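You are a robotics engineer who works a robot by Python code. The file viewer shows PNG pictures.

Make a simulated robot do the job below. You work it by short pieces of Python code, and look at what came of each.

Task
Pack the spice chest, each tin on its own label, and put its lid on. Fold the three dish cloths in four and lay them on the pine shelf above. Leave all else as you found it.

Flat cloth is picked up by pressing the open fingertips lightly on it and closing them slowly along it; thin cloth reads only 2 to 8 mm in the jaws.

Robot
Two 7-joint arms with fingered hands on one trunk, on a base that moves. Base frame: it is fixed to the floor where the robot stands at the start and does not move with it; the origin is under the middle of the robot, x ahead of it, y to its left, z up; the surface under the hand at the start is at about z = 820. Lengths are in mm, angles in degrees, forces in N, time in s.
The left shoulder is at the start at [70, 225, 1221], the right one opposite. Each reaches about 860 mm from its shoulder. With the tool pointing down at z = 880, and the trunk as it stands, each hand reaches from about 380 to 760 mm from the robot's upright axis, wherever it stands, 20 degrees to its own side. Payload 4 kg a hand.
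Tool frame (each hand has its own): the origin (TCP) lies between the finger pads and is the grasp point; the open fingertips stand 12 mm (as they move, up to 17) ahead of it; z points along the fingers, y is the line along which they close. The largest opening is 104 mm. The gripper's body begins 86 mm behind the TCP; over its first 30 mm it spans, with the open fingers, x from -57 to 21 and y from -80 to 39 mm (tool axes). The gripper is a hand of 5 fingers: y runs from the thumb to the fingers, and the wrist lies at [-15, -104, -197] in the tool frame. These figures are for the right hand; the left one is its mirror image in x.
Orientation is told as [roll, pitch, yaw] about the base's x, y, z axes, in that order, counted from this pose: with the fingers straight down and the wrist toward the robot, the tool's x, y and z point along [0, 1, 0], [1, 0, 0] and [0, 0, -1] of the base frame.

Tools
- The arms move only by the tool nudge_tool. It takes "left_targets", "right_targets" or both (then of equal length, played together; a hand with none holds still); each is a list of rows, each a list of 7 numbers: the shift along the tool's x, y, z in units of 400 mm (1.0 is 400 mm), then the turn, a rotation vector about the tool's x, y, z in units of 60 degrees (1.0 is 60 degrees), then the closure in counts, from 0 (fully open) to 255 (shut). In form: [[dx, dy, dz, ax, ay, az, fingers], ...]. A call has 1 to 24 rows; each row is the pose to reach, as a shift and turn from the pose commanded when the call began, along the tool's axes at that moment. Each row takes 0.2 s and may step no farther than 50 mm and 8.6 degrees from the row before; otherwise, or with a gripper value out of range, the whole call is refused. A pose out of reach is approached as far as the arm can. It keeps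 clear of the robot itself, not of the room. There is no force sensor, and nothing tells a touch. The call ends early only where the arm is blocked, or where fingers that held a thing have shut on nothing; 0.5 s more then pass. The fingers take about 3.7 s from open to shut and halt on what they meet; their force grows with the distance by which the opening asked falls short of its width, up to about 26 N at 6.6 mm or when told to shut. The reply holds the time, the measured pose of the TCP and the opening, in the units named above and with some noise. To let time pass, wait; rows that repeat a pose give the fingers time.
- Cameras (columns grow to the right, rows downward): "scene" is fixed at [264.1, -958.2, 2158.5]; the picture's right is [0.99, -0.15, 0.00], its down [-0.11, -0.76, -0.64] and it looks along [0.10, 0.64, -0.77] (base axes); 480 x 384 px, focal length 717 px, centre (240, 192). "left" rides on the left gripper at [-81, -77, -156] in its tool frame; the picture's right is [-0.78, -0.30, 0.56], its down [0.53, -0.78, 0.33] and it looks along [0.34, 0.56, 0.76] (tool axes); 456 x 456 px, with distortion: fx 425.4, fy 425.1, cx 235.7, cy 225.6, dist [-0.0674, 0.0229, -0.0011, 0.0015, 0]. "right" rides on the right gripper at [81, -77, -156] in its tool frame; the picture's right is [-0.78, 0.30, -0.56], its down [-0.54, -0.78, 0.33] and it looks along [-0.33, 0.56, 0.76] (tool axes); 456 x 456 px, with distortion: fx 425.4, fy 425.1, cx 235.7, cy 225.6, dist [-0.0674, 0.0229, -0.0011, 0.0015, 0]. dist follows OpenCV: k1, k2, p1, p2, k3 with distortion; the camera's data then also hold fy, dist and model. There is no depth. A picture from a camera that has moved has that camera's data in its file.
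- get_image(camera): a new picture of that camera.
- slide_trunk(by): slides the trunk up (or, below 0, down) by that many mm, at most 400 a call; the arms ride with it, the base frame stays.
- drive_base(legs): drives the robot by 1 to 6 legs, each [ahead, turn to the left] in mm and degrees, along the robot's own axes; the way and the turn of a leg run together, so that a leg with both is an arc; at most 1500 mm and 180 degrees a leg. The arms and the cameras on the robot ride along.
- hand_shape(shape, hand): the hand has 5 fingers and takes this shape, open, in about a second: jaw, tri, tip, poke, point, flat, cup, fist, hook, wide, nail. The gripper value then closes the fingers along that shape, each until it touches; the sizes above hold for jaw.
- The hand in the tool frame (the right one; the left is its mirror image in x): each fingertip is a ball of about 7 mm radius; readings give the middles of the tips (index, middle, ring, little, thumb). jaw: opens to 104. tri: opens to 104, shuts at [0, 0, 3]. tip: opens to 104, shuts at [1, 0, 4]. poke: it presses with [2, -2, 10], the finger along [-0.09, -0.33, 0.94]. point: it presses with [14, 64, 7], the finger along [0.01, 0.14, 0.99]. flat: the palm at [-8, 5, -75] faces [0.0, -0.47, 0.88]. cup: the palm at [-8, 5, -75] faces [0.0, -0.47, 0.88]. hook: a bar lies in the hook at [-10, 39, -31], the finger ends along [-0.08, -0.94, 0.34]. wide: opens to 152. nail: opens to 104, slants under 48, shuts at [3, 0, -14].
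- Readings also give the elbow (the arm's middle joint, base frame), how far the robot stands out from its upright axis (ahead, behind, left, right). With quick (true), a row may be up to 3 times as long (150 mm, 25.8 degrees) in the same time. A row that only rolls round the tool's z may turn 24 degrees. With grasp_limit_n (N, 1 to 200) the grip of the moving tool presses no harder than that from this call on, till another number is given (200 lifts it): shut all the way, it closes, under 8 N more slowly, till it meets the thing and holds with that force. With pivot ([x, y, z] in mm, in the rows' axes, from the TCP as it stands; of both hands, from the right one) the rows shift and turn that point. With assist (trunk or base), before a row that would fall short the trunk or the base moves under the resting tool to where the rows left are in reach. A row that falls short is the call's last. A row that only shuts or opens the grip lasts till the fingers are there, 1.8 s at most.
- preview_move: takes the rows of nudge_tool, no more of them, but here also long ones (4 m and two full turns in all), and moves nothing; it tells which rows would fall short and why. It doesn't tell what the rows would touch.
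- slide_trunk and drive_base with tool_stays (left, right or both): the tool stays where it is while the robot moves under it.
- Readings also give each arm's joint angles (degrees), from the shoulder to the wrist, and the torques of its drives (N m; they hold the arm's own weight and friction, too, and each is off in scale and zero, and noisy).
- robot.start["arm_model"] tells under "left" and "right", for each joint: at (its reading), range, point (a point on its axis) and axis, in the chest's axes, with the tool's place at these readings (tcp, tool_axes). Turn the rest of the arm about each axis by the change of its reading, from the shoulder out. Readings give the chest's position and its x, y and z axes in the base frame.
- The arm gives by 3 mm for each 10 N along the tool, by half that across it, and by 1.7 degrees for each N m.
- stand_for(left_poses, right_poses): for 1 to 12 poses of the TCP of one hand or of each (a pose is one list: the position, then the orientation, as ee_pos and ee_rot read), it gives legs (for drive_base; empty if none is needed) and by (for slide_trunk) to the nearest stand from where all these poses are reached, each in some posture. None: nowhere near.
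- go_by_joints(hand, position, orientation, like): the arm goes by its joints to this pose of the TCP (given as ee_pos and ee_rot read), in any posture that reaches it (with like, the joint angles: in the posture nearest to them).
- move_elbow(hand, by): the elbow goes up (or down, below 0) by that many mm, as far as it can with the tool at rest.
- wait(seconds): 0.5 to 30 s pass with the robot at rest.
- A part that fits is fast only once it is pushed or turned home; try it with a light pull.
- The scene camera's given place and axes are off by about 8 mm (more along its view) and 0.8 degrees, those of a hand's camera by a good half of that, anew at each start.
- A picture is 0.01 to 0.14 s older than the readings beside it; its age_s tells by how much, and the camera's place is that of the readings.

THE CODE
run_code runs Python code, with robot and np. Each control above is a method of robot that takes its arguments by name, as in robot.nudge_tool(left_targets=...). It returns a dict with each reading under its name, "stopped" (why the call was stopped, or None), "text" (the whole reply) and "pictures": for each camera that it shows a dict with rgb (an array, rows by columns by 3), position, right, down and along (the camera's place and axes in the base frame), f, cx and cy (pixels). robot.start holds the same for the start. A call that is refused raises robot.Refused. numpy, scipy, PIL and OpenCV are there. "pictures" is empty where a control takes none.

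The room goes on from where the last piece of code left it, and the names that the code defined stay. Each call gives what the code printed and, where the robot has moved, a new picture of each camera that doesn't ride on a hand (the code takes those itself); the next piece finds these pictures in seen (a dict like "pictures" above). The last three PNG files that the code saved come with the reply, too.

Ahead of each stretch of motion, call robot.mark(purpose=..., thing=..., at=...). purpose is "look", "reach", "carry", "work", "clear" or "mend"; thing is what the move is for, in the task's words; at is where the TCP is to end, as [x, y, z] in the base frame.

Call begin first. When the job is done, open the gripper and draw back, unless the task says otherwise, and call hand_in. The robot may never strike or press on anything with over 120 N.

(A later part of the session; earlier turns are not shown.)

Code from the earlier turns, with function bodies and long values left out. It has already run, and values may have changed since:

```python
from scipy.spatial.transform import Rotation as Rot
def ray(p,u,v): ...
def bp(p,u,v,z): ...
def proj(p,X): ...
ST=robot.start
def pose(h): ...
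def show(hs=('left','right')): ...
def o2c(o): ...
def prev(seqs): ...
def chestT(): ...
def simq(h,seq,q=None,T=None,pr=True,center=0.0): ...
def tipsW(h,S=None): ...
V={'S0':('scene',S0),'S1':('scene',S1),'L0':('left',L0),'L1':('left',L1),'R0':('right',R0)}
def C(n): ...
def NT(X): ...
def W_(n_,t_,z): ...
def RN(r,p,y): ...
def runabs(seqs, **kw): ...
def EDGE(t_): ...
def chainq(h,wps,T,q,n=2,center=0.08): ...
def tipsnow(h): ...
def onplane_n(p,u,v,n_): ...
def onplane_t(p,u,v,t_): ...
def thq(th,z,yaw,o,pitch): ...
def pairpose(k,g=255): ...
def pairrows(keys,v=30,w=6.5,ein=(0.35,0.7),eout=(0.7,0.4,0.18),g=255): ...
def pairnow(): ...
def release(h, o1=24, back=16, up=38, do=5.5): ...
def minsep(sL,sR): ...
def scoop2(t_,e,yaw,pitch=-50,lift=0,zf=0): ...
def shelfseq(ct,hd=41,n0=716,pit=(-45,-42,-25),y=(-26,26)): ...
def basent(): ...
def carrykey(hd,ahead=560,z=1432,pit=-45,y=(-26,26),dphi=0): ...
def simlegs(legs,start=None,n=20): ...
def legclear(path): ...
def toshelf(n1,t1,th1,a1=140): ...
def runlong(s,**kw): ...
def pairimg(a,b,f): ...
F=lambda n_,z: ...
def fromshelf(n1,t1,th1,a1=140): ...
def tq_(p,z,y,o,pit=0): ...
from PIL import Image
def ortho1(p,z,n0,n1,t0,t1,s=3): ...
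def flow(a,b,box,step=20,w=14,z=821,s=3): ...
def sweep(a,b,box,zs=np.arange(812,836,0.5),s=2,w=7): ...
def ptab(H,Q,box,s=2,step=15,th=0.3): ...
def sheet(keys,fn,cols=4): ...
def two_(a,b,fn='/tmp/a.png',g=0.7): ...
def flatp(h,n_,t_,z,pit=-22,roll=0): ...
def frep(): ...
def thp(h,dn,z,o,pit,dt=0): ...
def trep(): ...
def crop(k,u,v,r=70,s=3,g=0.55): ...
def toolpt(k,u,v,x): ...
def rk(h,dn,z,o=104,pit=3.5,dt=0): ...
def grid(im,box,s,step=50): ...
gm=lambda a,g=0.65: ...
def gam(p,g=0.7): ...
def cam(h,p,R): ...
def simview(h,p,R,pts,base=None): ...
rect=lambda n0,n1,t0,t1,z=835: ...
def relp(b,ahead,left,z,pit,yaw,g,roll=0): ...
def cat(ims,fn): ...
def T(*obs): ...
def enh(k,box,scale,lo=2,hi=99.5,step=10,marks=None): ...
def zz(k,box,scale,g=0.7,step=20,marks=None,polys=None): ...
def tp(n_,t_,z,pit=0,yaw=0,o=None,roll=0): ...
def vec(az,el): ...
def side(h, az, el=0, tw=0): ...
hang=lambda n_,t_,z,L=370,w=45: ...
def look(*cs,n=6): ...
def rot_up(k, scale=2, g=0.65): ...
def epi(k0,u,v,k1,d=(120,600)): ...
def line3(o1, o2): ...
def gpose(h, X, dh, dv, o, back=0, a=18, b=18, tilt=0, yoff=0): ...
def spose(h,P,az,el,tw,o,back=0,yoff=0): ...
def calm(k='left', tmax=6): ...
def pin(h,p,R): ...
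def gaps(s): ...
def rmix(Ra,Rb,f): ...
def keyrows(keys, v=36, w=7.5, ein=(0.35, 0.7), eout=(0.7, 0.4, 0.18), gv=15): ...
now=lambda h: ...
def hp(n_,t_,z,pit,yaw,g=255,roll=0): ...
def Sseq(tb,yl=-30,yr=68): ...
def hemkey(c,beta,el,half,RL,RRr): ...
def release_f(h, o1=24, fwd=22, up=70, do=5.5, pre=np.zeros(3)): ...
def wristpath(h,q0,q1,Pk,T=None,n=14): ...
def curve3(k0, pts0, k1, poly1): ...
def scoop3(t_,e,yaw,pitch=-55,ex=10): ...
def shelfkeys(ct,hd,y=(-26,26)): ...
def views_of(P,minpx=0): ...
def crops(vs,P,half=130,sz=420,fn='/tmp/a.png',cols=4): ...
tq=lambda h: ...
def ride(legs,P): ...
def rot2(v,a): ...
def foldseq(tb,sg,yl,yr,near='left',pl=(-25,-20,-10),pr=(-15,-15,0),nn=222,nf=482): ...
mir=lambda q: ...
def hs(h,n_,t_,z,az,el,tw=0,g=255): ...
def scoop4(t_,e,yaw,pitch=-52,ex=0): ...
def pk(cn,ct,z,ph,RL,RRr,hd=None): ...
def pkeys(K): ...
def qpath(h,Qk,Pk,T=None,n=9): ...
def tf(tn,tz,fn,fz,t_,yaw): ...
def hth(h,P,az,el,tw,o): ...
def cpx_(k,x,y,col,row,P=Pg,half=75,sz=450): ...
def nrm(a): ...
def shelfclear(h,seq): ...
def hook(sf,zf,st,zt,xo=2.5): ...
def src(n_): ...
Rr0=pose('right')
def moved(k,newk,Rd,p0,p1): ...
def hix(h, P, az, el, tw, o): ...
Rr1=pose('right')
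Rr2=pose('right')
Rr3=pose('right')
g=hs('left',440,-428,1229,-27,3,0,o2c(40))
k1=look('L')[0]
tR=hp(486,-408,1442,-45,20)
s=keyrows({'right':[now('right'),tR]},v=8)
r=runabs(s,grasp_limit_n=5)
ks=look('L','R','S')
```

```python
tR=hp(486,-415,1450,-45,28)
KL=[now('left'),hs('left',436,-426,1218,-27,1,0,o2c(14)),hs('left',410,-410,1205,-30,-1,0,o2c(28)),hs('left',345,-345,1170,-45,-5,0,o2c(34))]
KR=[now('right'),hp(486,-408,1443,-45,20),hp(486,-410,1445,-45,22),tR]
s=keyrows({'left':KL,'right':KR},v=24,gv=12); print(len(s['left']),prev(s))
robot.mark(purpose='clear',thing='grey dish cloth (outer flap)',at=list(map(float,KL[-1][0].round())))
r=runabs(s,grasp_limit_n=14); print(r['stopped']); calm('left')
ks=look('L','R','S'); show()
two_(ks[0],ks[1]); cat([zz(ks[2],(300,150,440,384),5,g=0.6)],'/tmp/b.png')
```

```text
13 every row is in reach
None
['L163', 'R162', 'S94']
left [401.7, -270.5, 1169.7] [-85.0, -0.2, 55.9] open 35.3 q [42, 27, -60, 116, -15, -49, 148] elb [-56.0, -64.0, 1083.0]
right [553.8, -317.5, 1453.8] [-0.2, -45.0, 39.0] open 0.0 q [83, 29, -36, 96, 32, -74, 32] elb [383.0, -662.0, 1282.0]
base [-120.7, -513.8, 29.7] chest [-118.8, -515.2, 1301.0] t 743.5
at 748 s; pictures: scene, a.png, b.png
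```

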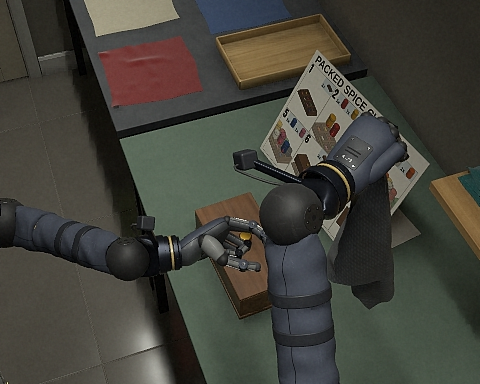

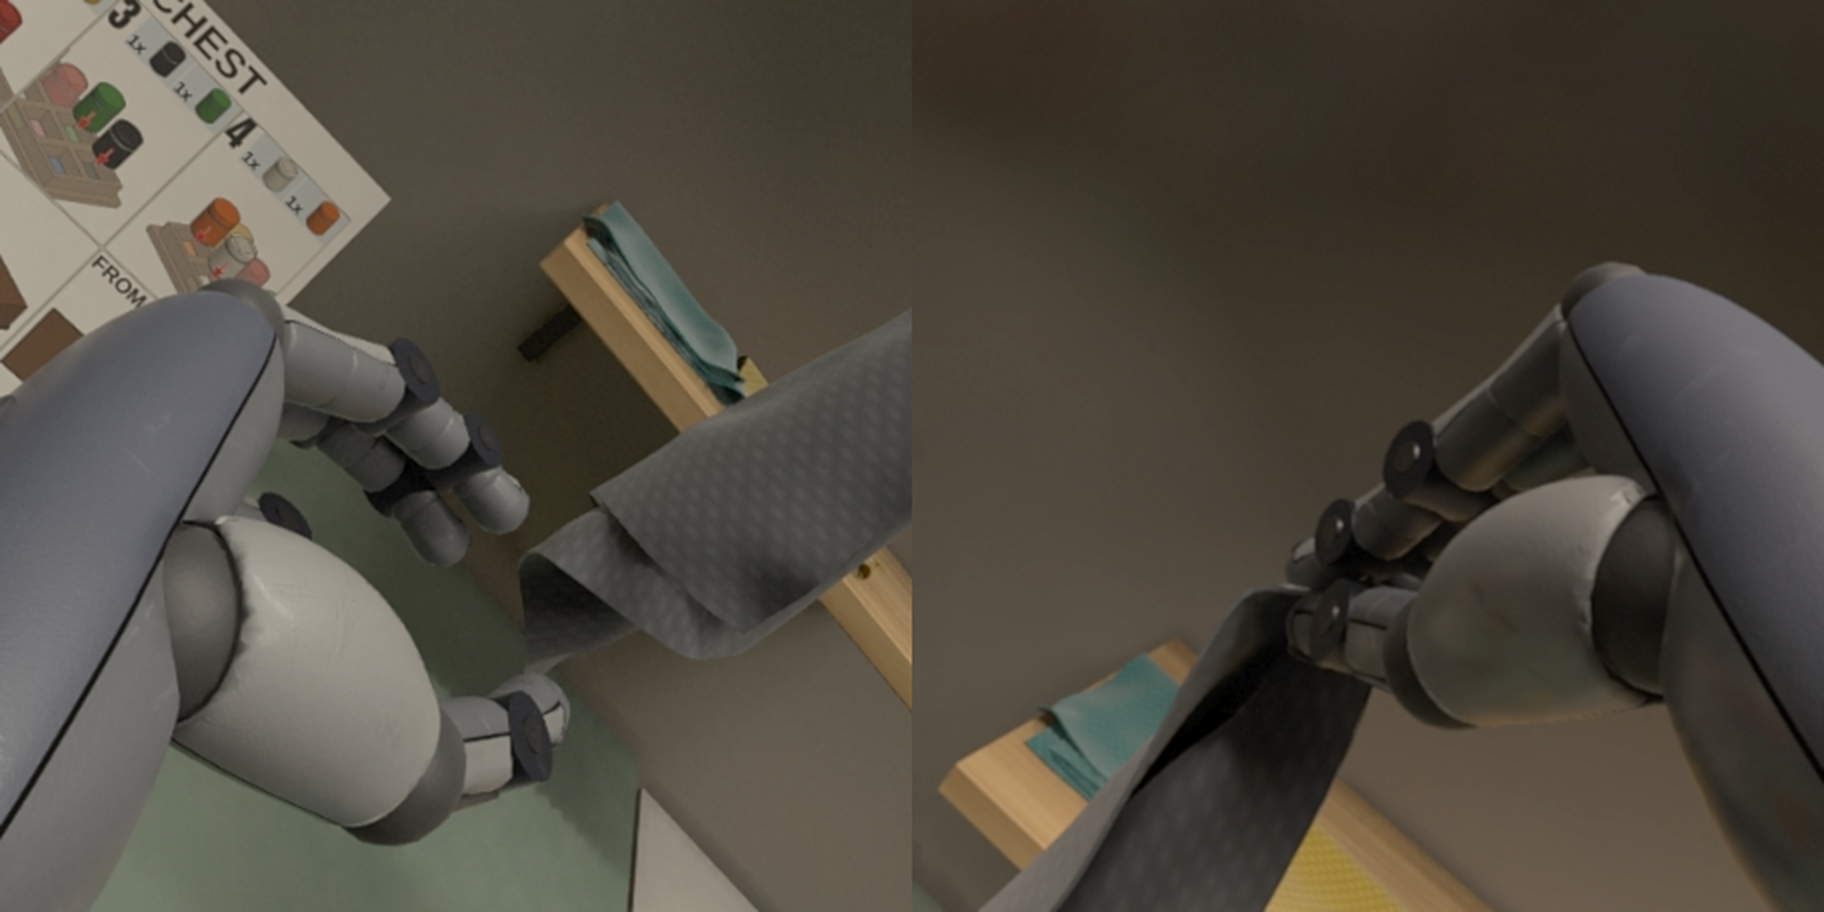

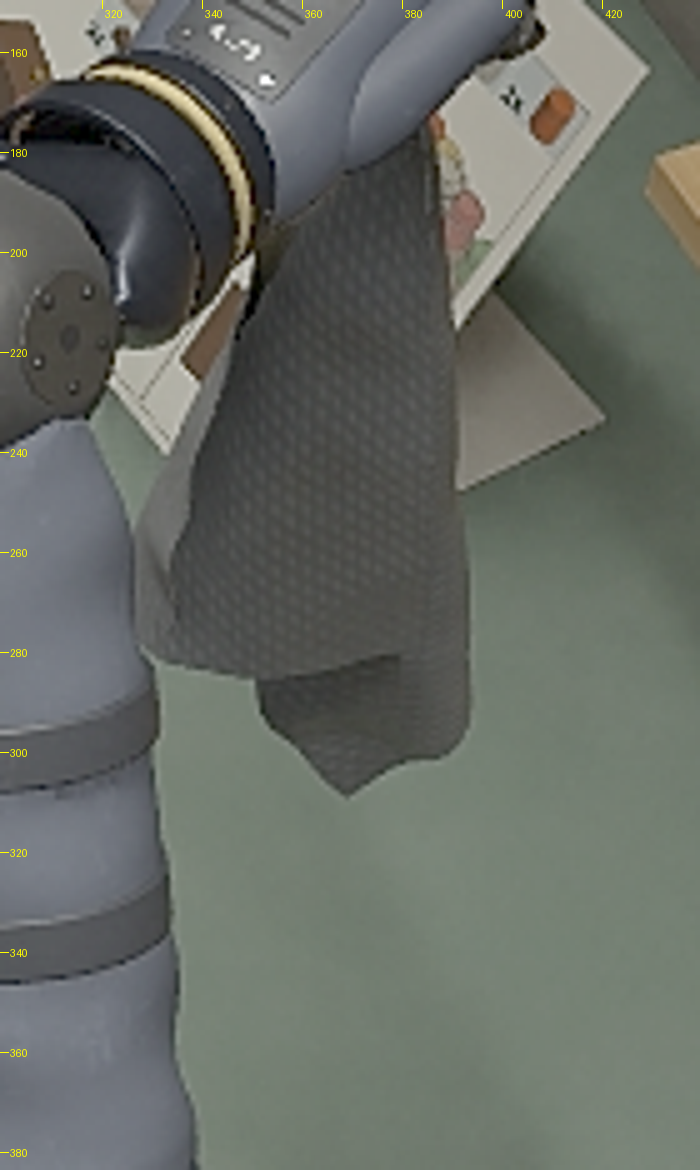

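```python
Rr4=pose('right')
cat([zz('L163',(245,160,456,350),6,g=0.5),zz('S94',(315,190,400,320),8,g=0.55)],'/tmp/a.png')
cat([zz('R162',(20,270,260,456),5,g=0.5)],'/tmp/b.png')
for a in [(295,247),(371,317),(352,329),(262,280),(262,338)]:
    for b in [(334,276),(328,279),(379,280),(369,308),(351,291)]:
        X,e=T(('L163',*a),('S94',*b))
        if e[0]<7: print(a,b,X,e)
```

```text
(371, 317) (334, 276) [ 438.5 -427.4 1178.6] [0.1 0.1]
(371, 317) (328, 279) [ 429.5 -426.  1178.8] [3.8 3.8]
(352, 329) (334, 276) [ 439.6 -424.5 1165.9] [4.6 4.6]
(352, 329) (328, 279) [ 430.6 -423.2 1166.4] [0.7 0.7]
(352, 329) (351, 291) [ 465.1 -445.1 1150.3] [2.8 2.8]
(262, 280) (379, 280) [ 551.3 -399.9 1077.2] [4.4 4.4]
(262, 338) (369, 308) [ 517.3 -436.1 1054. ] [3.1 3.1]
(262, 338) (351, 291) [ 485.2 -415.2 1081.3] [5.2 5.2]
at 748 s; pictures: a.png, b.png
```

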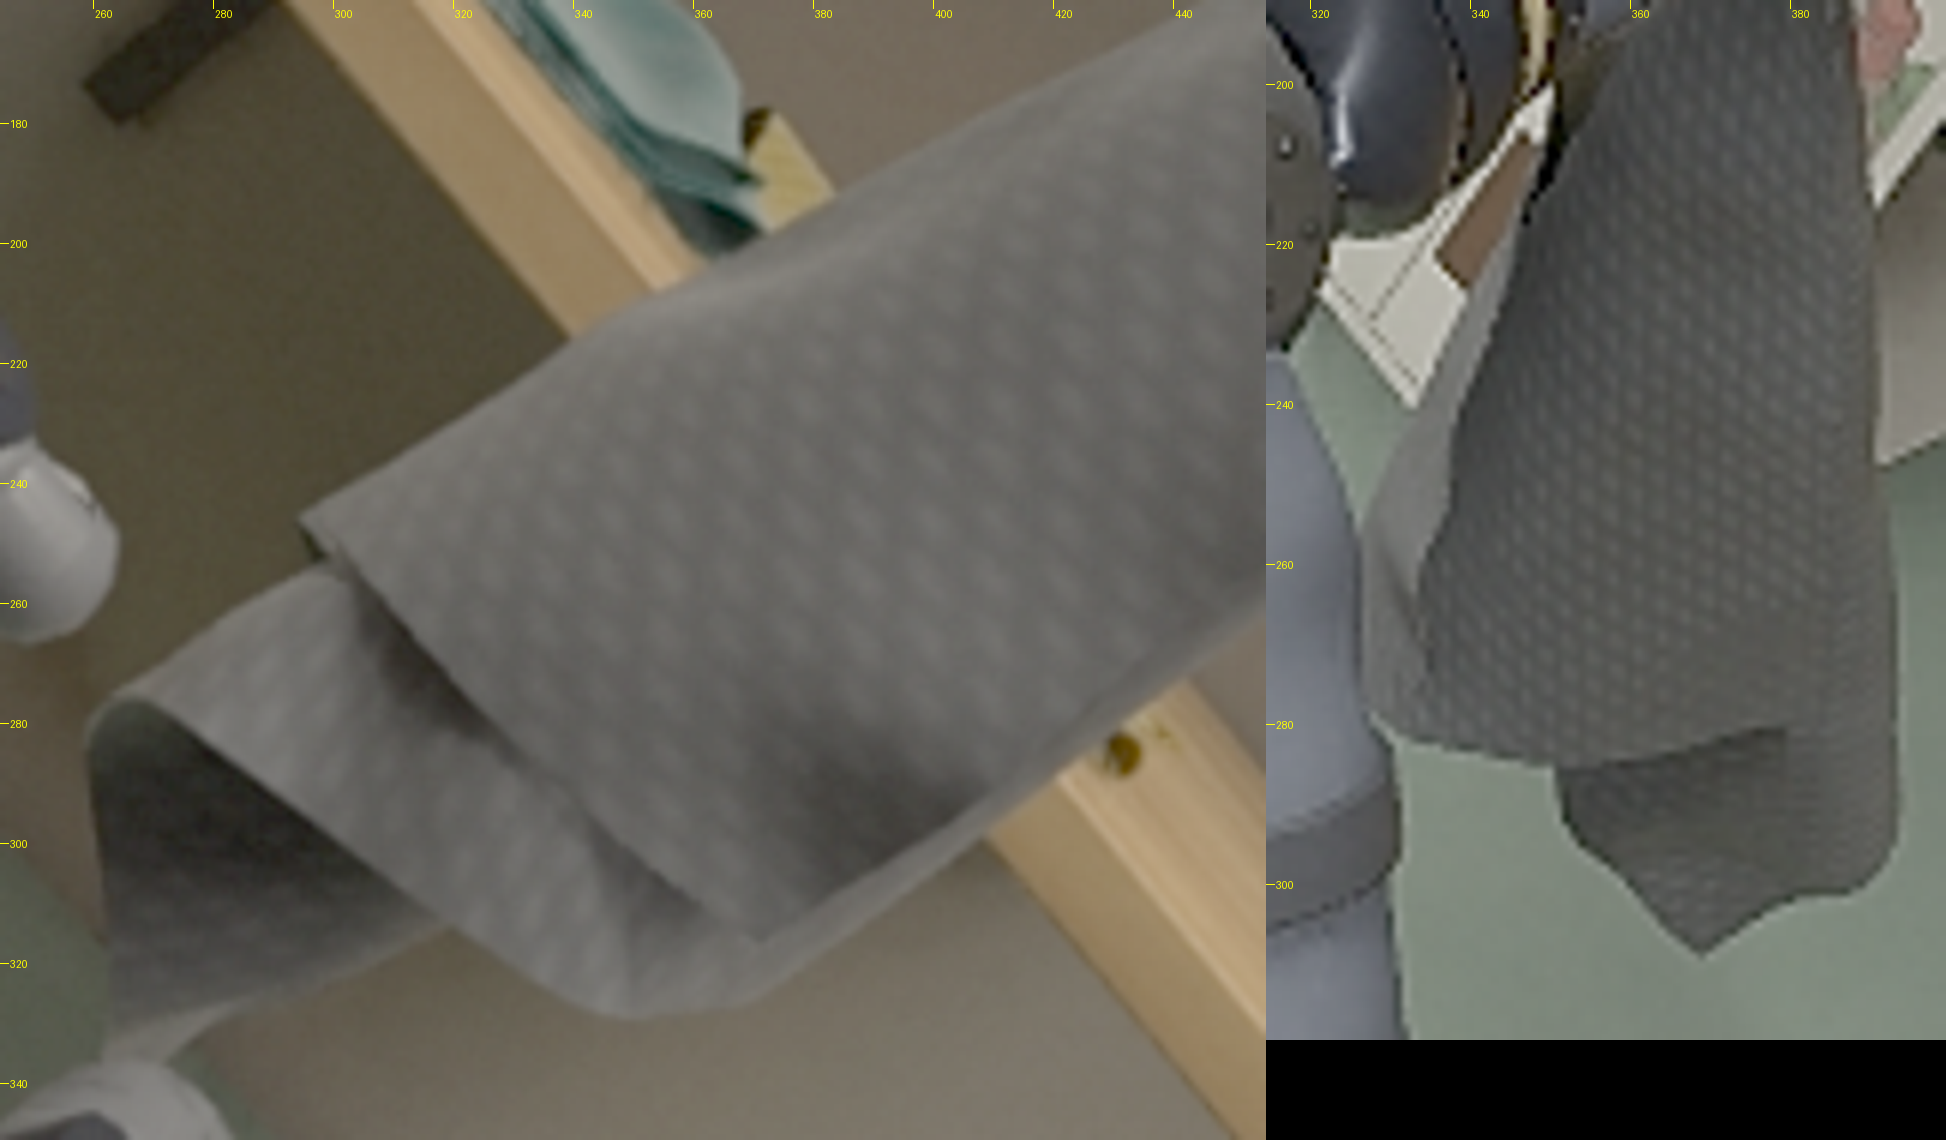

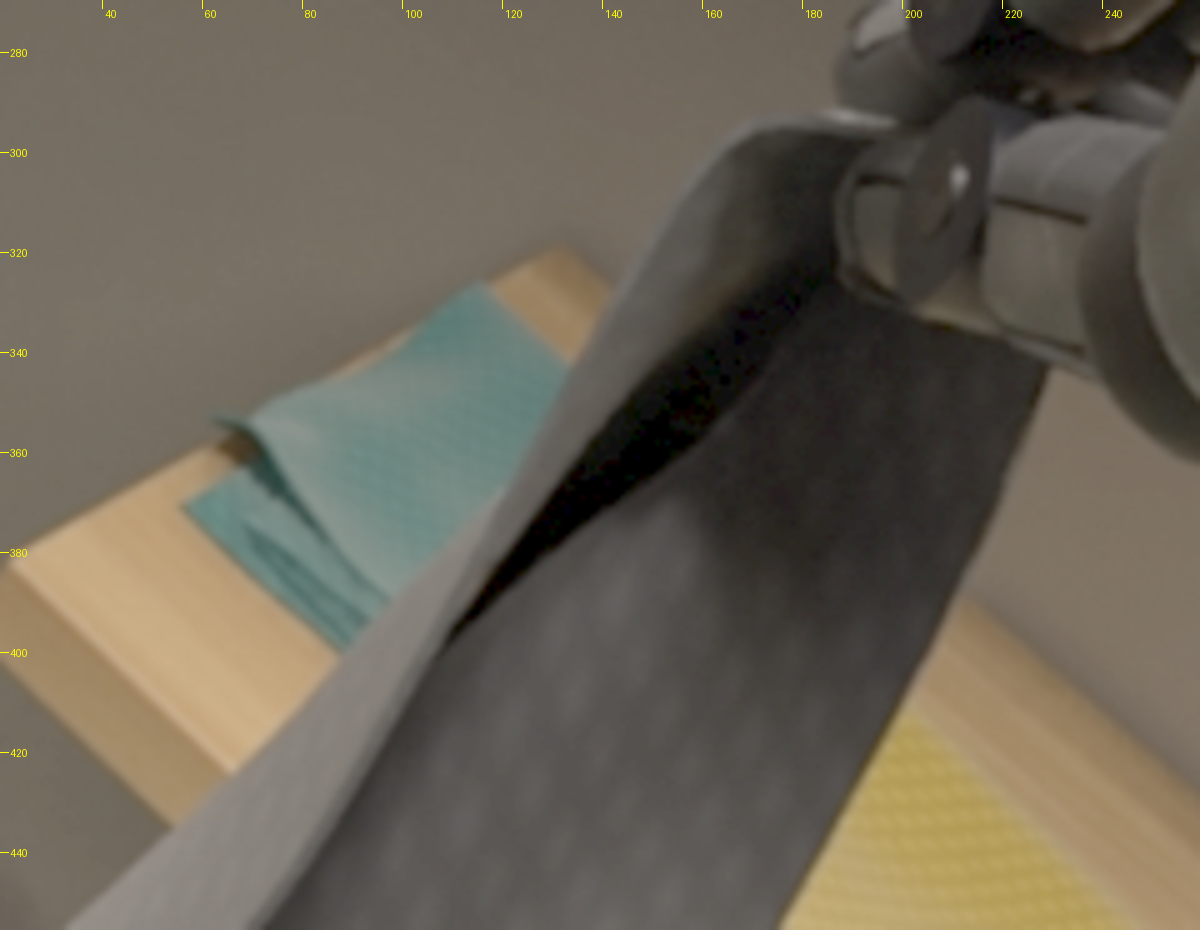

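```python
Tc=chestT(); qL=np.array(ST['left_joint angles']); qR=np.array(ST['right_joint angles'])
for z in [1160,1170,1180]: print(z,NT(bp(C('L163'),295,247,z)).round(), NT(bp(C('L163'),371,317,z)).round(),NT(bp(C('L163'),348,329,z-15)).round(),NT(bp(C('L163'),262,280,z-50)).round())
print(NT(C('L163')['position']).round())
for (n_,t_,z) in [(500,-430,1330),(500,-500,1330),(540,-470,1330),(540,-470,1280),(560,-520,1300)]:
    row=[]
    for yaw in [-15,-30,-45,-60]:
        w=[('now',now('right')),('m',hp(n_,t_,z,-45,5)),('g',hp(n_,t_,z,-45,yaw))]
        row.append(chainq('right',w,Tc,qR,n=3)[0])
    rl=[]
    for az in [-25,-10,5,20]:
        w=[('now',now('left')),('m',hs('left',n_-110,t_+20,z-260,az-10,-5)),('g',hs('left',n_-30,t_+20,z-255,az,0))]
        rl.append(chainq('left',w,Tc,qL,n=3)[0])
    print((n_,t_,z),'R',row,'L',rl)
```

```text
1160 [[ 467. -366. 1160.]] [[ 495. -458. 1160.]] [[ 477. -448. 1145.]] [[ 492. -379. 1110.]]
1170 [[ 439. -358. 1170.]] [[ 465. -442. 1170.]] [[ 453. -434. 1155.]] [[ 472. -373. 1120.]]
1180 [[ 412. -351. 1180.]] [[ 434. -425. 1180.]] [[ 428. -421. 1165.]] [[ 452. -368. 1130.]]
[[ 185. -290. 1262.]]
(500, -430, 1330) R [12, 4, 3, 1] L [6, -2, -20, -48]
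(500, -500, 1330) R [12, 3, 4, 3] L [0, -16, -43, -77]
(540, -470, 1330) R [19, 10, 5, 5] L [-4, -21, -47, -83]
(540, -470, 1280) R [21, 12, 6, 4] L [-16, -33, -64, -93]
(560, -520, 1300) R [25, 15, 8, 5] L [-30, -53, -86, -116]
at 748 s; pictures: none, as the robot has not moved
```

```python
for (n_,t_,z) in [(460,-440,1300),(480,-420,1300),(480,-460,1300),(500,-440,1300),(480,-440,1360),(510,-400,1330),(480,-440,1260)]:
    row=[]
    for pit,yaw in [(-45,-50),(-45,-65),(-30,-50),(-60,-50)]:
        w=[('now',now('right')),('m',hp(n_,t_,z+30,pit,-5)),('g',hp(n_,t_,z,pit,yaw))]
        row.append(chainq('right',w,Tc,qR,n=4,center=0.15)[0])
    rl=[]
    for az,el,tw in [(-25,0,0),(-10,0,0),(-10,0,25),(5,0,25),(-15,-15,15)]:
        w=[('now',now('left')),('m',hs('left',n_-110,t_+60,z-260,az-10,el-5,tw)),('g',hs('left',n_-5,t_+48,z-255,az,el,tw))]
        rl.append(chainq('left',w,Tc,qL,n=3,center=0.15)[0])
    print((n_,t_,z),'R',row,'L',rl)
s=keyrows({'right':[now('right'),hp(490,-430,1350,-45,-10),hp(490,-440,1300,-45,-52)]},v=22,w=5)
o=simq('right',s['right'][::2]+s['right'][-1:],center=0.1); print(prev(s))
```

```text
(460, -440, 1300) R [7, 1, 3, 11] L [4, -4, -17, -7, 11]
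(480, -420, 1300) R [5, 0, 2, 9] L [3, -5, -33, -11, 11]
(480, -460, 1300) R [8, 2, 3, 12] L [0, -10, -19, -19, 8]
(500, -440, 1300) R [5, 2, 2, 11] L [-2, -12, -56, -22, 8]
(480, -440, 1360) R [5, 1, 2, 9] L [7, 4, 5, 0, 11]
(510, -400, 1330) R [2, -37, 2, 9] L [6, -2, -24, -10, 11]
(480, -440, 1260) R [7, 1, 3, 12] L [-55, -17, -79, -26, 9]
[ 554. -318. 1448.] [ -0. -45.  37.] q [ 86.  33. -44.  97.  33. -72.  38.] elb [ 384. -681. 1297.] wr [ 393. -459. 1514.] 0.0
[ 556. -321. 1423.] [ -0. -45.  29.] q [ 88.  35. -53. 100.  26. -77.  50.] elb [ 383. -688. 1306.] wr [ 376. -437. 1488.] 0.0
[ 558. -325. 1395.] [ -0. -45.  19.] q [ 91.  34. -62. 101.  19. -85.  61.] elb [ 383. -682. 1315.] wr [ 361. -408. 1460.] 0.0
[ 559. -328. 1371.] [ -0. -45.   9.] q [ 93.  31. -70. 100.  14. -94.  70.] elb [ 383. -665. 1324.] wr [ 351. -377. 1436.] 0.0
[ 560. -331. 1351.] [  0. -45.  -1.] q [  95.   27.  -77.   96.   12. -102.   76.] elb [ 380. -641. 1334.] wr [ 347. -344. 1417.] 0.0
[ 561. -333. 1336.] [  0. -45. -10.] q [  98.   22.  -83.   90.   13. -110.   83.] elb [ 375. -614. 1347.] wr [ 349. -310. 1401.] 0.0
[ 562. -335. 1322.] [  0. -45. -20.] q [ 112.   15. -106.   82.   34. -111.  100.] elb [ 350. -585. 1416.] wr [ 357. -276. 1388.] 0.0
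[ 562. -337. 1311.] [  0. -45. -30.] q [ 115.    7. -116.   72.   45. -112.  107.] elb [ 328. -546. 1432.] wr [ 370. -244. 1377.] 0.0
[ 563. -338. 1305.] [  0. -45. -38.] q [ 114.    1. -120.   62.   51. -115.  107.] elb [ 314. -516. 1425.] wr [ 386. -218. 1371.] 0.0
[ 563. -339. 1304.] [  0. -45. -41.] q [ 114.   -1. -123.   57.   54. -115.  108.] elb [ 307. -504. 1424.] wr [ 392. -210. 1370.] 0.0
[ 563. -339. 1304.] [  0. -45. -41.] q [ 114.   -1. -123.   57.   54. -115.  108.] elb [ 307. -504. 1424.] wr [ 392. -210. 1370.] 0.0
every row is in reach
at 748 s; pictures: scene
```

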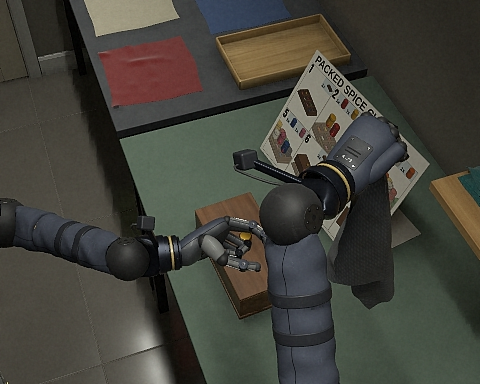

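```python
def hr(n_,t_,z,pit,yaw,th,g=255):
    R=RN(0,pit,yaw)@Rot.from_euler('z',th,degrees=True).as_matrix(); return (W_(n_,t_,z)-R@[0,-1.5,4.],R,g)
for pit,yaw,th in [(-45,-5,50),(-45,10,65),(-35,0,55),(-35,15,70),(-25,10,65)]:
    g=hr(480,-440,1330,pit,yaw,th); R=g[1]; x=NT(R[:,0])[0]; y=NT(R[:,1])[0]
    s=keyrows({'right':[now('right'),g]},v=22,w=5)
    o=simq('right',s['right'],pr=False,center=0.1)
    print(pit,yaw,th,'x',x.round(2),round(np.degrees(np.arctan2(x[1],x[0])))-90,'y',round(np.degrees(np.arctan2(y[1],y[0]))),o[-1][0].round(),round(o[-1][2],1),NT(o[-1][1][[3,5]]).round().tolist())
```

```text
-45 -5 50 x [0.6  0.59 0.54] -45 y -64 [ 118.   17. -110.   85.   49. -111.  139.] 0.0 [[221.0, -656.0, 1447.0], [290.0, -354.0, 1417.0]]
-45 10 65 x [0.56 0.53 0.64] -47 y -62 [ 114.   24. -100.   91.   46. -108.  142.] 0.0 [[232.0, -692.0, 1423.0], [285.0, -386.0, 1432.0]]
-35 0 55 x [0.67 0.57 0.47] -49 y -60 [ 121.   17. -110.   81.   60. -106.  134.] 0.0 [[214.0, -661.0, 1462.0], [306.0, -364.0, 1454.0]]
-35 15 70 x [0.66 0.53 0.54] -51 y -58 [ 119.   23. -104.   84.   60. -103.  136.] 0.0 [[220.0, -690.0, 1450.0], [306.0, -392.0, 1467.0]]
-25 10 65 x [0.74 0.56 0.38] -53 y -57 [ 122.   18. -108.   74.   70. -102.  127.] 0.0 [[211.0, -664.0, 1467.0], [330.0, -378.0, 1488.0]]
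at 748 s; pictures: none, as the robot has not moved
```

```python
for (n_,t_,z) in [(480,-440,1400),(480,-480,1400),(460,-460,1440),(480,-480,1440),(460,-500,1420),(440,-480,1400)]:
    row=[]
    for pit,yaw in [(-45,-30),(-45,-42),(-55,-42)]:
        s=keyrows({'right':[now('right'),hp(n_,t_,z,pit,yaw)]},v=30,w=7)
        o=simq('right',s['right'],pr=False,center=0.1); row.append((o[-1][0].round().astype(int).tolist(),round(o[-1][2])))
    print((n_,t_,z),row)
    rl=[]
    for az,el,tw in [(-15,5,0),(-10,0,15),(0,0,20)]:
        s=keyrows({'left':[now('left'),hs('left',n_-110,t_+50,z-265,az,el,tw),hs('left',n_-10,t_+42,z-255,az,el,tw)]},v=40,w=8)
        o=simq('left',s['left'],pr=False,center=0.1); rl.append((o[-1][0].round().astype(int).tolist(),round(o[-1][2])))
    print('      L',rl)
```

```text
(480, -440, 1400) [([124, 14, -110, 80, 44, -107, 96], 0), ([124, 5, -116, 66, 50, -112, 98], 0), ([122, 5, -118, 70, 41, -115, 99], 0)]
      L [([35, -16, -47, 71, -68, -55, 167], 0), ([39, -14, -55, 67, -70, -64, 160], 0), ([44, -19, -60, 57, -71, -76, 162], 0)]
(480, -480, 1400) [([125, 21, -110, 87, 42, -107, 96], 0), ([127, 12, -118, 75, 51, -111, 100], 0), ([125, 11, -120, 79, 42, -115, 102], 0)]
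      L [([38, -19, -53, 65, -68, -60, 171], 0), ([42, -19, -60, 61, -69, -68, 163], 0), ([51, -23, -72, 48, -61, -83, 167], 0)]
(460, -460, 1440) [([131, 16, -112, 83, 49, -107, 94], 0), ([131, 7, -118, 71, 55, -112, 97], 0), ([130, 7, -120, 75, 47, -115, 99], 0)]
      L [([36, -16, -50, 78, -63, -61, 160], 0), ([40, -15, -57, 75, -66, -68, 153], 0), ([45, -19, -61, 65, -69, -80, 154], 0)]
(480, -480, 1440) [([128, 20, -108, 83, 43, -106, 91], 0), ([129, 11, -116, 70, 50, -111, 94], 0), ([126, 11, -116, 75, 39, -114, 95], 0)]
      L [([40, -19, -52, 70, -63, -62, 165], 0), ([45, -18, -59, 66, -65, -69, 157], 0), ([51, -23, -65, 54, -64, -81, 159], 0)]
(460, -500, 1420) [([131, 24, -112, 92, 46, -108, 96], 0), ([133, 14, -121, 81, 56, -112, 101], 0), ([132, 13, -123, 85, 47, -115, 104], 0)]
      L [([37, -20, -55, 70, -66, -65, 167], 0), ([41, -19, -62, 66, -67, -72, 158], 0), ([51, -23, -74, 55, -59, -88, 162], 0)]
(440, -480, 1400) [([133, 20, -116, 95, 52, -109, 103], 0), ([135, 10, -124, 84, 62, -112, 107], 0), ([134, 8, -128, 87, 55, -115, 110], 0)]
      L [([31, -16, -54, 77, -69, -62, 166], 0), ([36, -15, -60, 73, -71, -70, 157], 0), ([40, -20, -64, 62, -74, -81, 158], 0)]
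at 748 s; pictures: none, as the robot has not moved
```

```python
tR=hp(470,-450,1425,-45,-35); tL=hth('left',(365,-437,1150),-14,0,15,36)
s=keyrows({'left':[now('left'),tL],'right':[now('right'),tR]},v=16,w=4)
print(len(s['left']),min(minsep(s['left'],s['right']))); pv=prev(s); print(pv)
print(proj(cam('left',*tL[:2]),W_(437,-413,1154)))
if 'every row' in pv:
    robot.mark(purpose='reach',thing='grey dish cloth (second corner)',at=list(map(float,tL[0].round())))
    r=runabs(s); print(r['stopped']); calm('left')
    ks=look('L','R','S'); show()
    two_(ks[0],ks[1]); cat([zz(ks[2],(280,150,440,384),5,g=0.6)],'/tmp/b.png')
```

```text
19 225
every row is in reach
[[292.27142306 306.27168587]]
None
['L164', 'R163', 'S95']
left [440.0, -335.7, 1156.7] [-89.7, -14.8, 86.8] open 37.8 q [38, -2, -70, 94, -60, -78, 153] elb [24.0, -208.0, 1045.0]
right [544.2, -352.5, 1428.7] [-0.2, -45.1, -23.7] open 0.0 q [85, 2, -42, 76, -35, -115, 45] elb [338.0, -510.0, 1285.0]
base [-120.7, -513.8, 29.7] chest [-118.9, -515.3, 1301.5] t 752.7
at 755 s; pictures: scene, a.png, b.png
```

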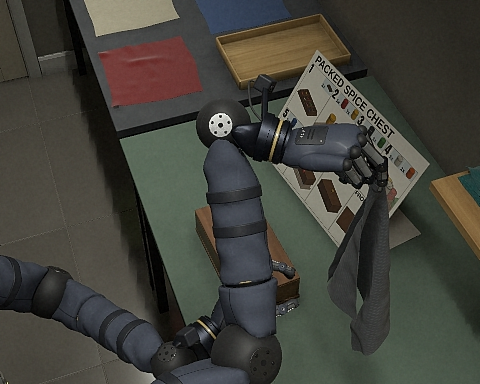

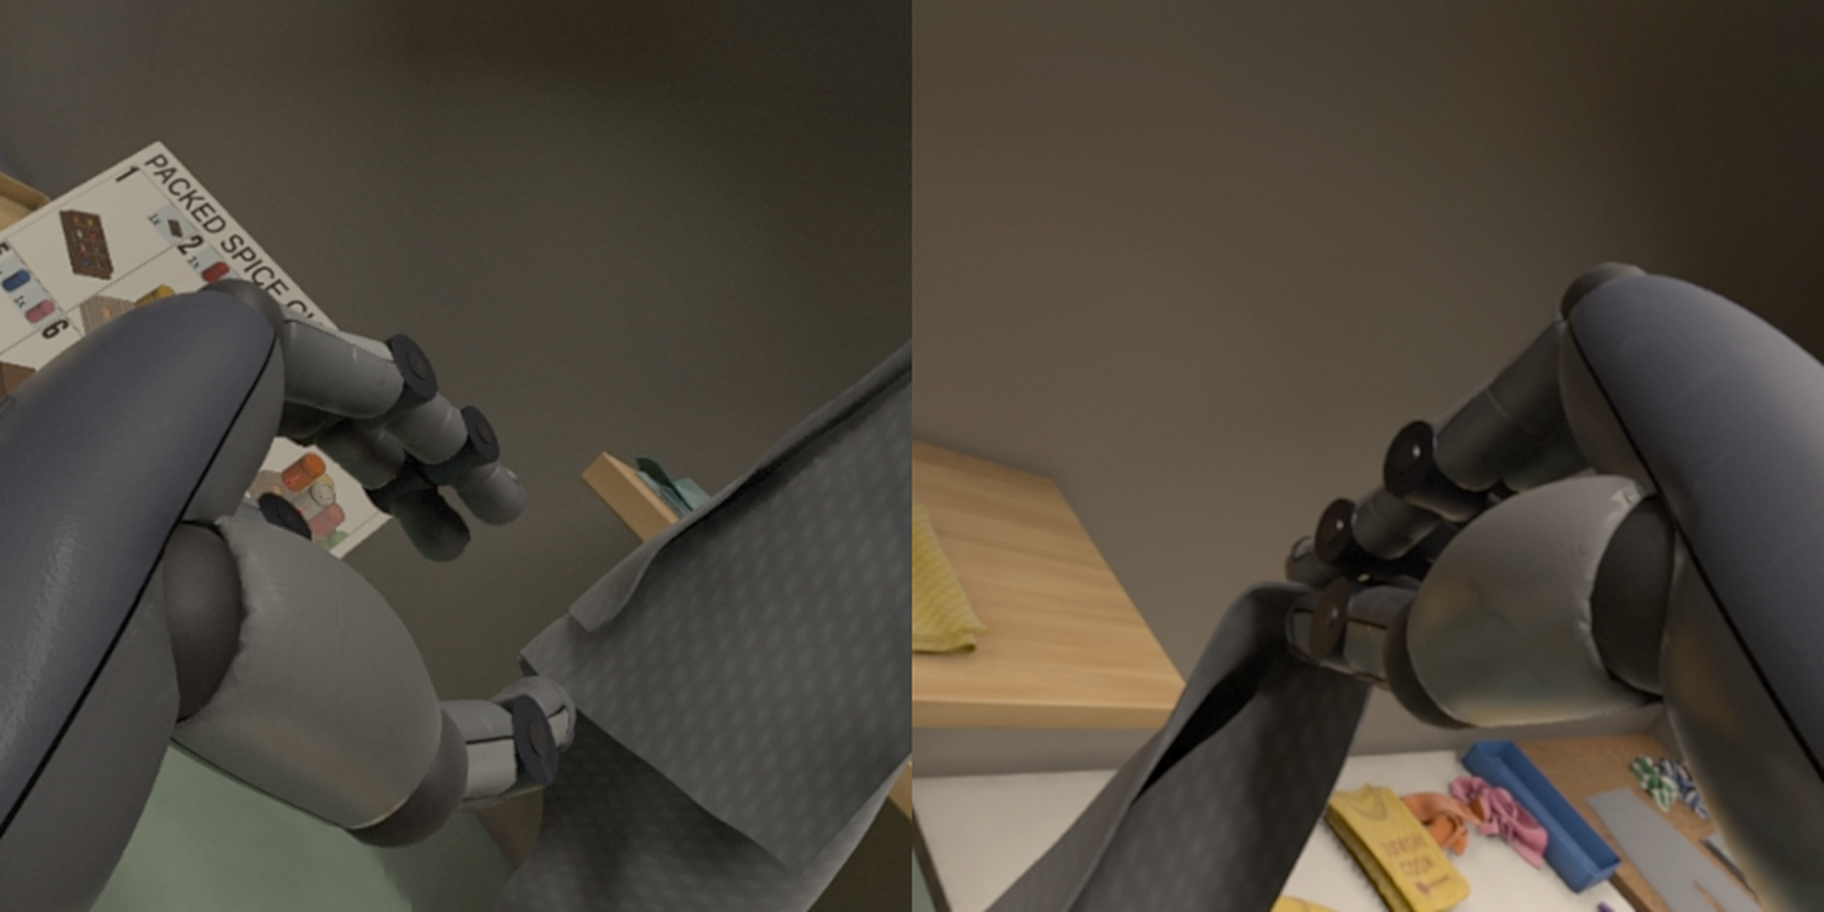

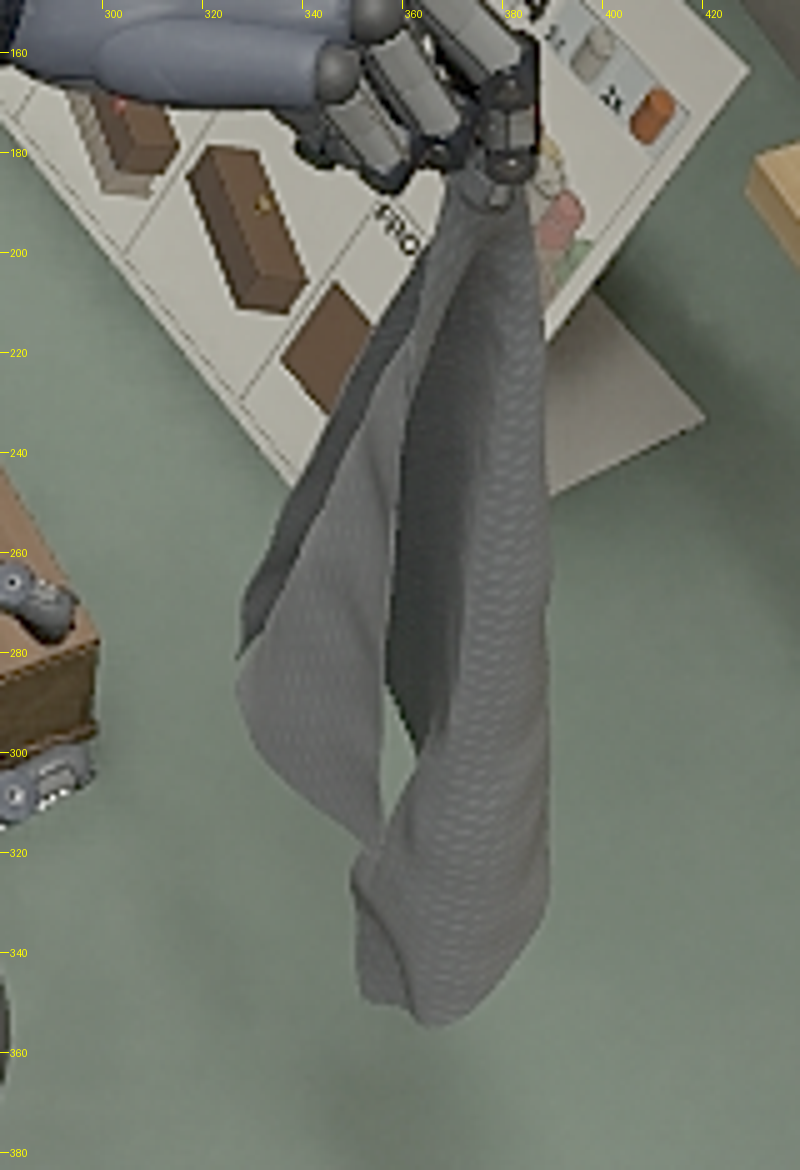

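```python
Rr5=pose('right')
for k in ['L163','S94']: moved(k,k+'m',Rr5[1]@Rr4[1].T,Rr4[0],Rr5[0])
cat([zz('L164',(245,165,456,375),5,g=0.5),zz('S95',(315,230,375,330),10,g=0.55)],'/tmp/a.png')
print('W',T(('L163m',371,317),('L164',293,315)),T(('L164',293,315),('S95',327,281)),T(('L163m',371,317),('L164',293,315),('S94m',334,276)))
print('roll',T(('L163m',348,329),('L164',261,327)))
print('Y',T(('L164',395,433),('S95',355,320)),T(('S94m',379,280),('S95',355,320)))
print(NT(C('L164')['position']))
```

```text
W (array([ 439.3, -415.3, 1149.4]), array([1.6, 1.6])) (array([ 432.9, -417.4, 1152.6]), array([0.2, 0.2])) (array([ 441.9, -413.4, 1150.3]), array([3.5, 2. , 3.3]))
roll (array([ 439.4, -407.8, 1131.6]), array([0.6, 0.6]))
Y (array([ 446.5, -497.9, 1148.5]), array([0.4, 0.4])) (array([ 455.1, -488.8, 1133.3]), array([3.4, 3.4]))
[[ 195.84921367 -465.50398783 1214.73742707]]
at 755 s; pictures: a.png
```

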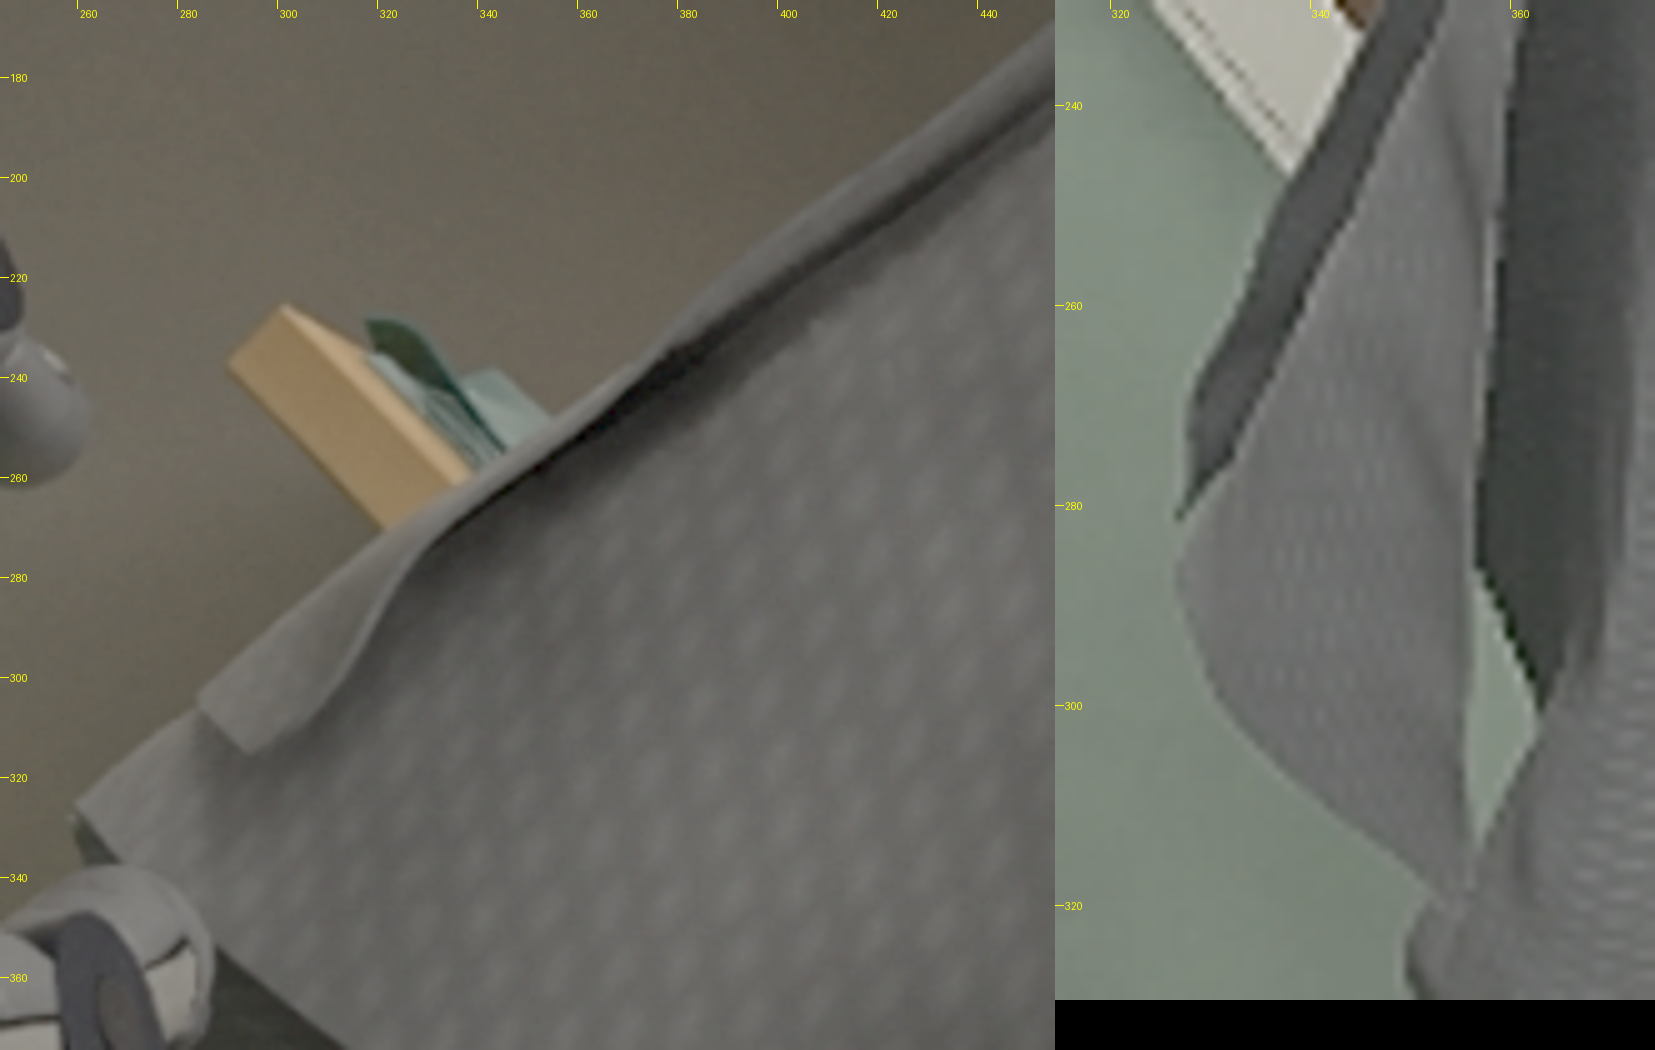

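```python
print(curve3('L164',[(294,315),(305,309),(315,297),(323,283),(330,274),(345,263),(360,252),(380,236)],'S95',[(326.7,282),(327.5,272),(329,267),(332,261),(336,252),(339,245),(346,231)]))
print(curve3('L164',[(260,326),(270,338),(288,355),(320,378),(360,410),(395,433)],'S95',[(329,279),(326.5,287),(328,294),(332,301),(340,308),(348,314),(355,320)]))
print(curve3('L164',[(284,304),(289,309),(294,315)],'L163m',[(371,317),(350,302),(330,283),(310,262),(295,247)]))
print(curve3('L164',[(294,315),(305,309),(315,297),(323,283),(330,274),(345,263),(360,252)],'L163m',[(371,317),(390,303),(410,290),(430,274),(456,254)]))
print(NT(tipsW('left')).round(1))
```

```text
[[ 4.3240e+02 -4.1780e+02  1.1533e+03  2.0000e-01]
 [ 4.3070e+02 -4.2010e+02  1.1608e+03  3.0000e-01]
 [ 4.3050e+02 -4.1940e+02  1.1696e+03  7.0000e-01]
 [ 4.3180e+02 -4.1640e+02  1.1782e+03  1.0000e-01]
 [ 4.3350e+02 -4.1510e+02  1.1844e+03  2.0000e-01]
 [ 4.3310e+02 -4.1690e+02  1.1946e+03  3.0000e-01]
 [ 4.3430e+02 -4.1810e+02  1.2046e+03  3.0000e-01]
 [ 4.3670e+02 -4.1900e+02  1.2184e+03  1.0000e-01]]
[[ 4.4250e+02 -4.0620e+02  1.1298e+03  4.0000e-01]
 [ 4.3420e+02 -4.1720e+02  1.1328e+03  1.0000e-01]
 [ 4.2990e+02 -4.3190e+02  1.1362e+03  2.0000e-01]
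 [ 4.2900e+02 -4.5220e+02  1.1421e+03  4.0000e-01]
 [ 4.3900e+02 -4.7740e+02  1.1446e+03  3.0000e-01]
 [ 4.4600e+02 -4.9760e+02  1.1488e+03  3.0000e-01]]
[[ 4.8640e+02 -3.9630e+02  1.1391e+03  0.0000e+00]
 [ 5.0340e+02 -3.9750e+02  1.1348e+03  4.0000e-01]
 [ 5.0470e+02 -4.0280e+02  1.1336e+03  1.8000e+00]]
[[ 4.3930e+02 -4.1620e+02  1.1512e+03  6.0000e-01]
 [ 4.4000e+02 -4.1820e+02  1.1588e+03  2.0000e-01]
 [ 4.4070e+02 -4.1720e+02  1.1681e+03  6.0000e-01]
 [ 4.4110e+02 -4.1450e+02  1.1769e+03  3.0000e-01]
 [ 4.4170e+02 -4.1340e+02  1.1832e+03  2.0000e-01]
 [ 4.4330e+02 -4.1470e+02  1.1942e+03  8.0000e-01]
 [ 4.4450e+02 -4.1600e+02  1.2039e+03  6.0000e-01]]
[[ 377.9 -392.6 1171.6]
 [ 378.9 -388.2 1154.2]
 [ 314.4 -398.6 1131.1]
 [ 309.5 -396.8 1119.5]
 [ 364.3 -437.5 1149.9]]
at 755 s; pictures: none, as the robot has not moved
```

```python
P0=NT(pin('right',*pose('right')))[0]; print(P0)
def onsph(k,u,v,r):
    o,d=ray(C(k),u,v); c=W_(*P0); b=(o-c)@d; D=b*b-((o-c)@(o-c)-r*r)
    return NT(o+d*(-b+np.sqrt(D)))[0].round(1) if D>0 else None
print(np.linalg.norm(np.array([439.3,-415.3,1149.4])-P0),np.linalg.norm(np.array([439.4,-407.8,1131.6])-P0))
for (u,v),s_ in [((371,317),0),((360,310),10),((350,302),20),((330,283),40),((310,262),60),((295,247),80)]:
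    X=onsph('L163m',u,v,np.hypot(280.3,s_)+0.05*s_); print('Wflap',s_,X,proj(C('L164'),W_(*X)).round())
for (u,v),r in [((348,329),299),((335,323),304),((310,306),315),((285,287),327),((267,276),340)]:
    X=onsph('L163m',u,v,r); print('2nd',X,proj(C('L164'),W_(*X)).round())
def silh(k,u,v): return [onplane_n(C(k),u,v,n_).tolist() for n_ in (440,455,470,490)]
print(silh('L164',284,304)); print(silh('L164',260,326))
for az,el,tw in [(-14,0,15),(-14,10,25),(-20,10,25),(-25,15,30),(-14,0,35)]:
    s=keyrows({'left':[now('left'),hth('left',(452,-398,1137),az,el,tw,36),hth('left',(452,-428,1137),az,el,tw,36),hth('left',(452,-428,1172),az,el,tw,36)]},v=30)
    o=simq('left',s['left'],pr=False,center=0.1); print(az,el,tw,o[-1][0].round(),round(max(x[2] for x in o),1),np.round(max(x[0][6] for x in o)),prev(s)[:60])
```

```text
[ 469.66598873 -449.55664034 1424.81402116]
279.19257463603526 297.71481201419675
Wflap 0 [ 438.9 -412.3 1148.7] [[286. 313.]]
Wflap 10 [ 446.2 -395.9 1150. ] [[274. 292.]]
Wflap 20 [ 453.2 -384.8 1150.8] [[268. 278.]]
Wflap 40 [ 468.7 -376.7 1149.1] [[267. 273.]]
Wflap 60 [ 486.8 -380.1 1144.1] [[274. 283.]]
Wflap 80 [ 502.4 -389.8 1137.3] [[284. 299.]]
2nd [ 439.5 -415.7 1129.3] [[268. 339.]]
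2nd [ 447.4 -415.3 1123.6] [[266. 344.]]
2nd [ 466.9 -422.5 1111. ] [[271. 363.]]
2nd [ 489.6 -427.4 1099.2] [[275. 375.]]
2nd [ 506.2 -434.6 1087.1] [[278. 390.]]
[[440.0, -407.3, 1151.2], [455.0, -403.8, 1147.3], [470.0, -400.2, 1143.4], [490.0, -395.4, 1138.1]]
[[440.0, -406.6, 1130.7], [455.0, -403.0, 1125.6], [470.0, -399.4, 1120.4], [490.0, -394.5, 1113.5]]
-14 0 15 [ 38. -13. -53.  76. -66. -61. 152.] 0.0 158.0 every row is in reach
-14 10 25 [ 42. -10. -61.  68. -80. -63. 169.] 20.8 172.0 left hand would fall short: row 5, 6 (row 5: joint 7 at its 
-20 10 25 [ 41.  -8. -59.  70. -81. -55. 171.] 38.8 172.0 left hand would fall short: row 5, 6, 7 (row 5: joint 7 at i
-25 15 30 [  30.   -8.  -43.   70. -100.  -41.  172.] 119.1 172.0 left hand would fall short: row 4, 5, 6, 7, 8, 9 (row 4: joi
-14 0 35 [ 42.  -8. -59.  74. -74. -58. 149.] 0.0 155.0 every row is in reach
at 755 s; pictures: scene
```

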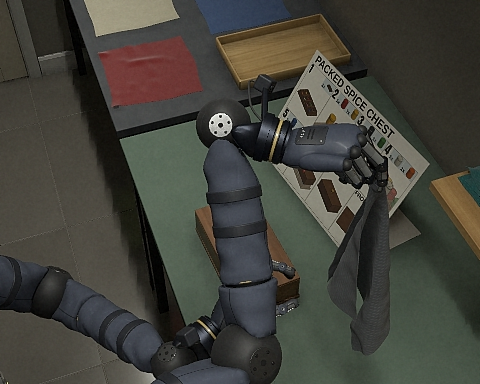

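```python
K=[now('left'),hth('left',(405,-435,1165),-14,0,15,52),hth('left',(427,-434,1169),-14,0,15,58),hth('left',(451,-443,1169),-14,0,15,64)]
s=keyrows({'left':K},v=13); pv=prev(s); print(len(s['left']),pv)
robot.mark(purpose='reach',thing='grey dish cloth (second corner)',at=list(map(float,K[-1][0].round())))
r=runabs(s); print(r['stopped']); calm('left',2)
ks=look('L','S'); show(); print(NT(tipsW('left')).round(1))
cat([zz(ks[0],(160,170,400,420),4,g=0.5),zz(ks[1],(305,230,395,345),9,g=0.55)],'/tmp/a.png')
```

```text
10 every row is in reach
None
['L165', 'S96']
left [526.3, -312.1, 1178.6] [-89.9, -15.0, 86.9] open 61.3 q [59, -4, -80, 75, -42, -79, 167] elb [98.0, -185.0, 1134.0]
right [544.6, -353.2, 1428.2] [-0.2, -45.1, -23.7] open 0.0 q [85, 2, -43, 77, -35, -115, 45] elb [339.0, -511.0, 1285.0]
base [-120.7, -513.8, 29.7] chest [-118.6, -515.2, 1301.4] t 757.3
[[ 470.8 -372.  1198.4]
 [ 472.  -366.8 1179.8]
 [ 403.7 -391.7 1152.8]
 [ 398.8 -389.8 1141.2]
 [ 450.6 -444.1 1168.1]]
at 758 s; pictures: scene, a.png
```

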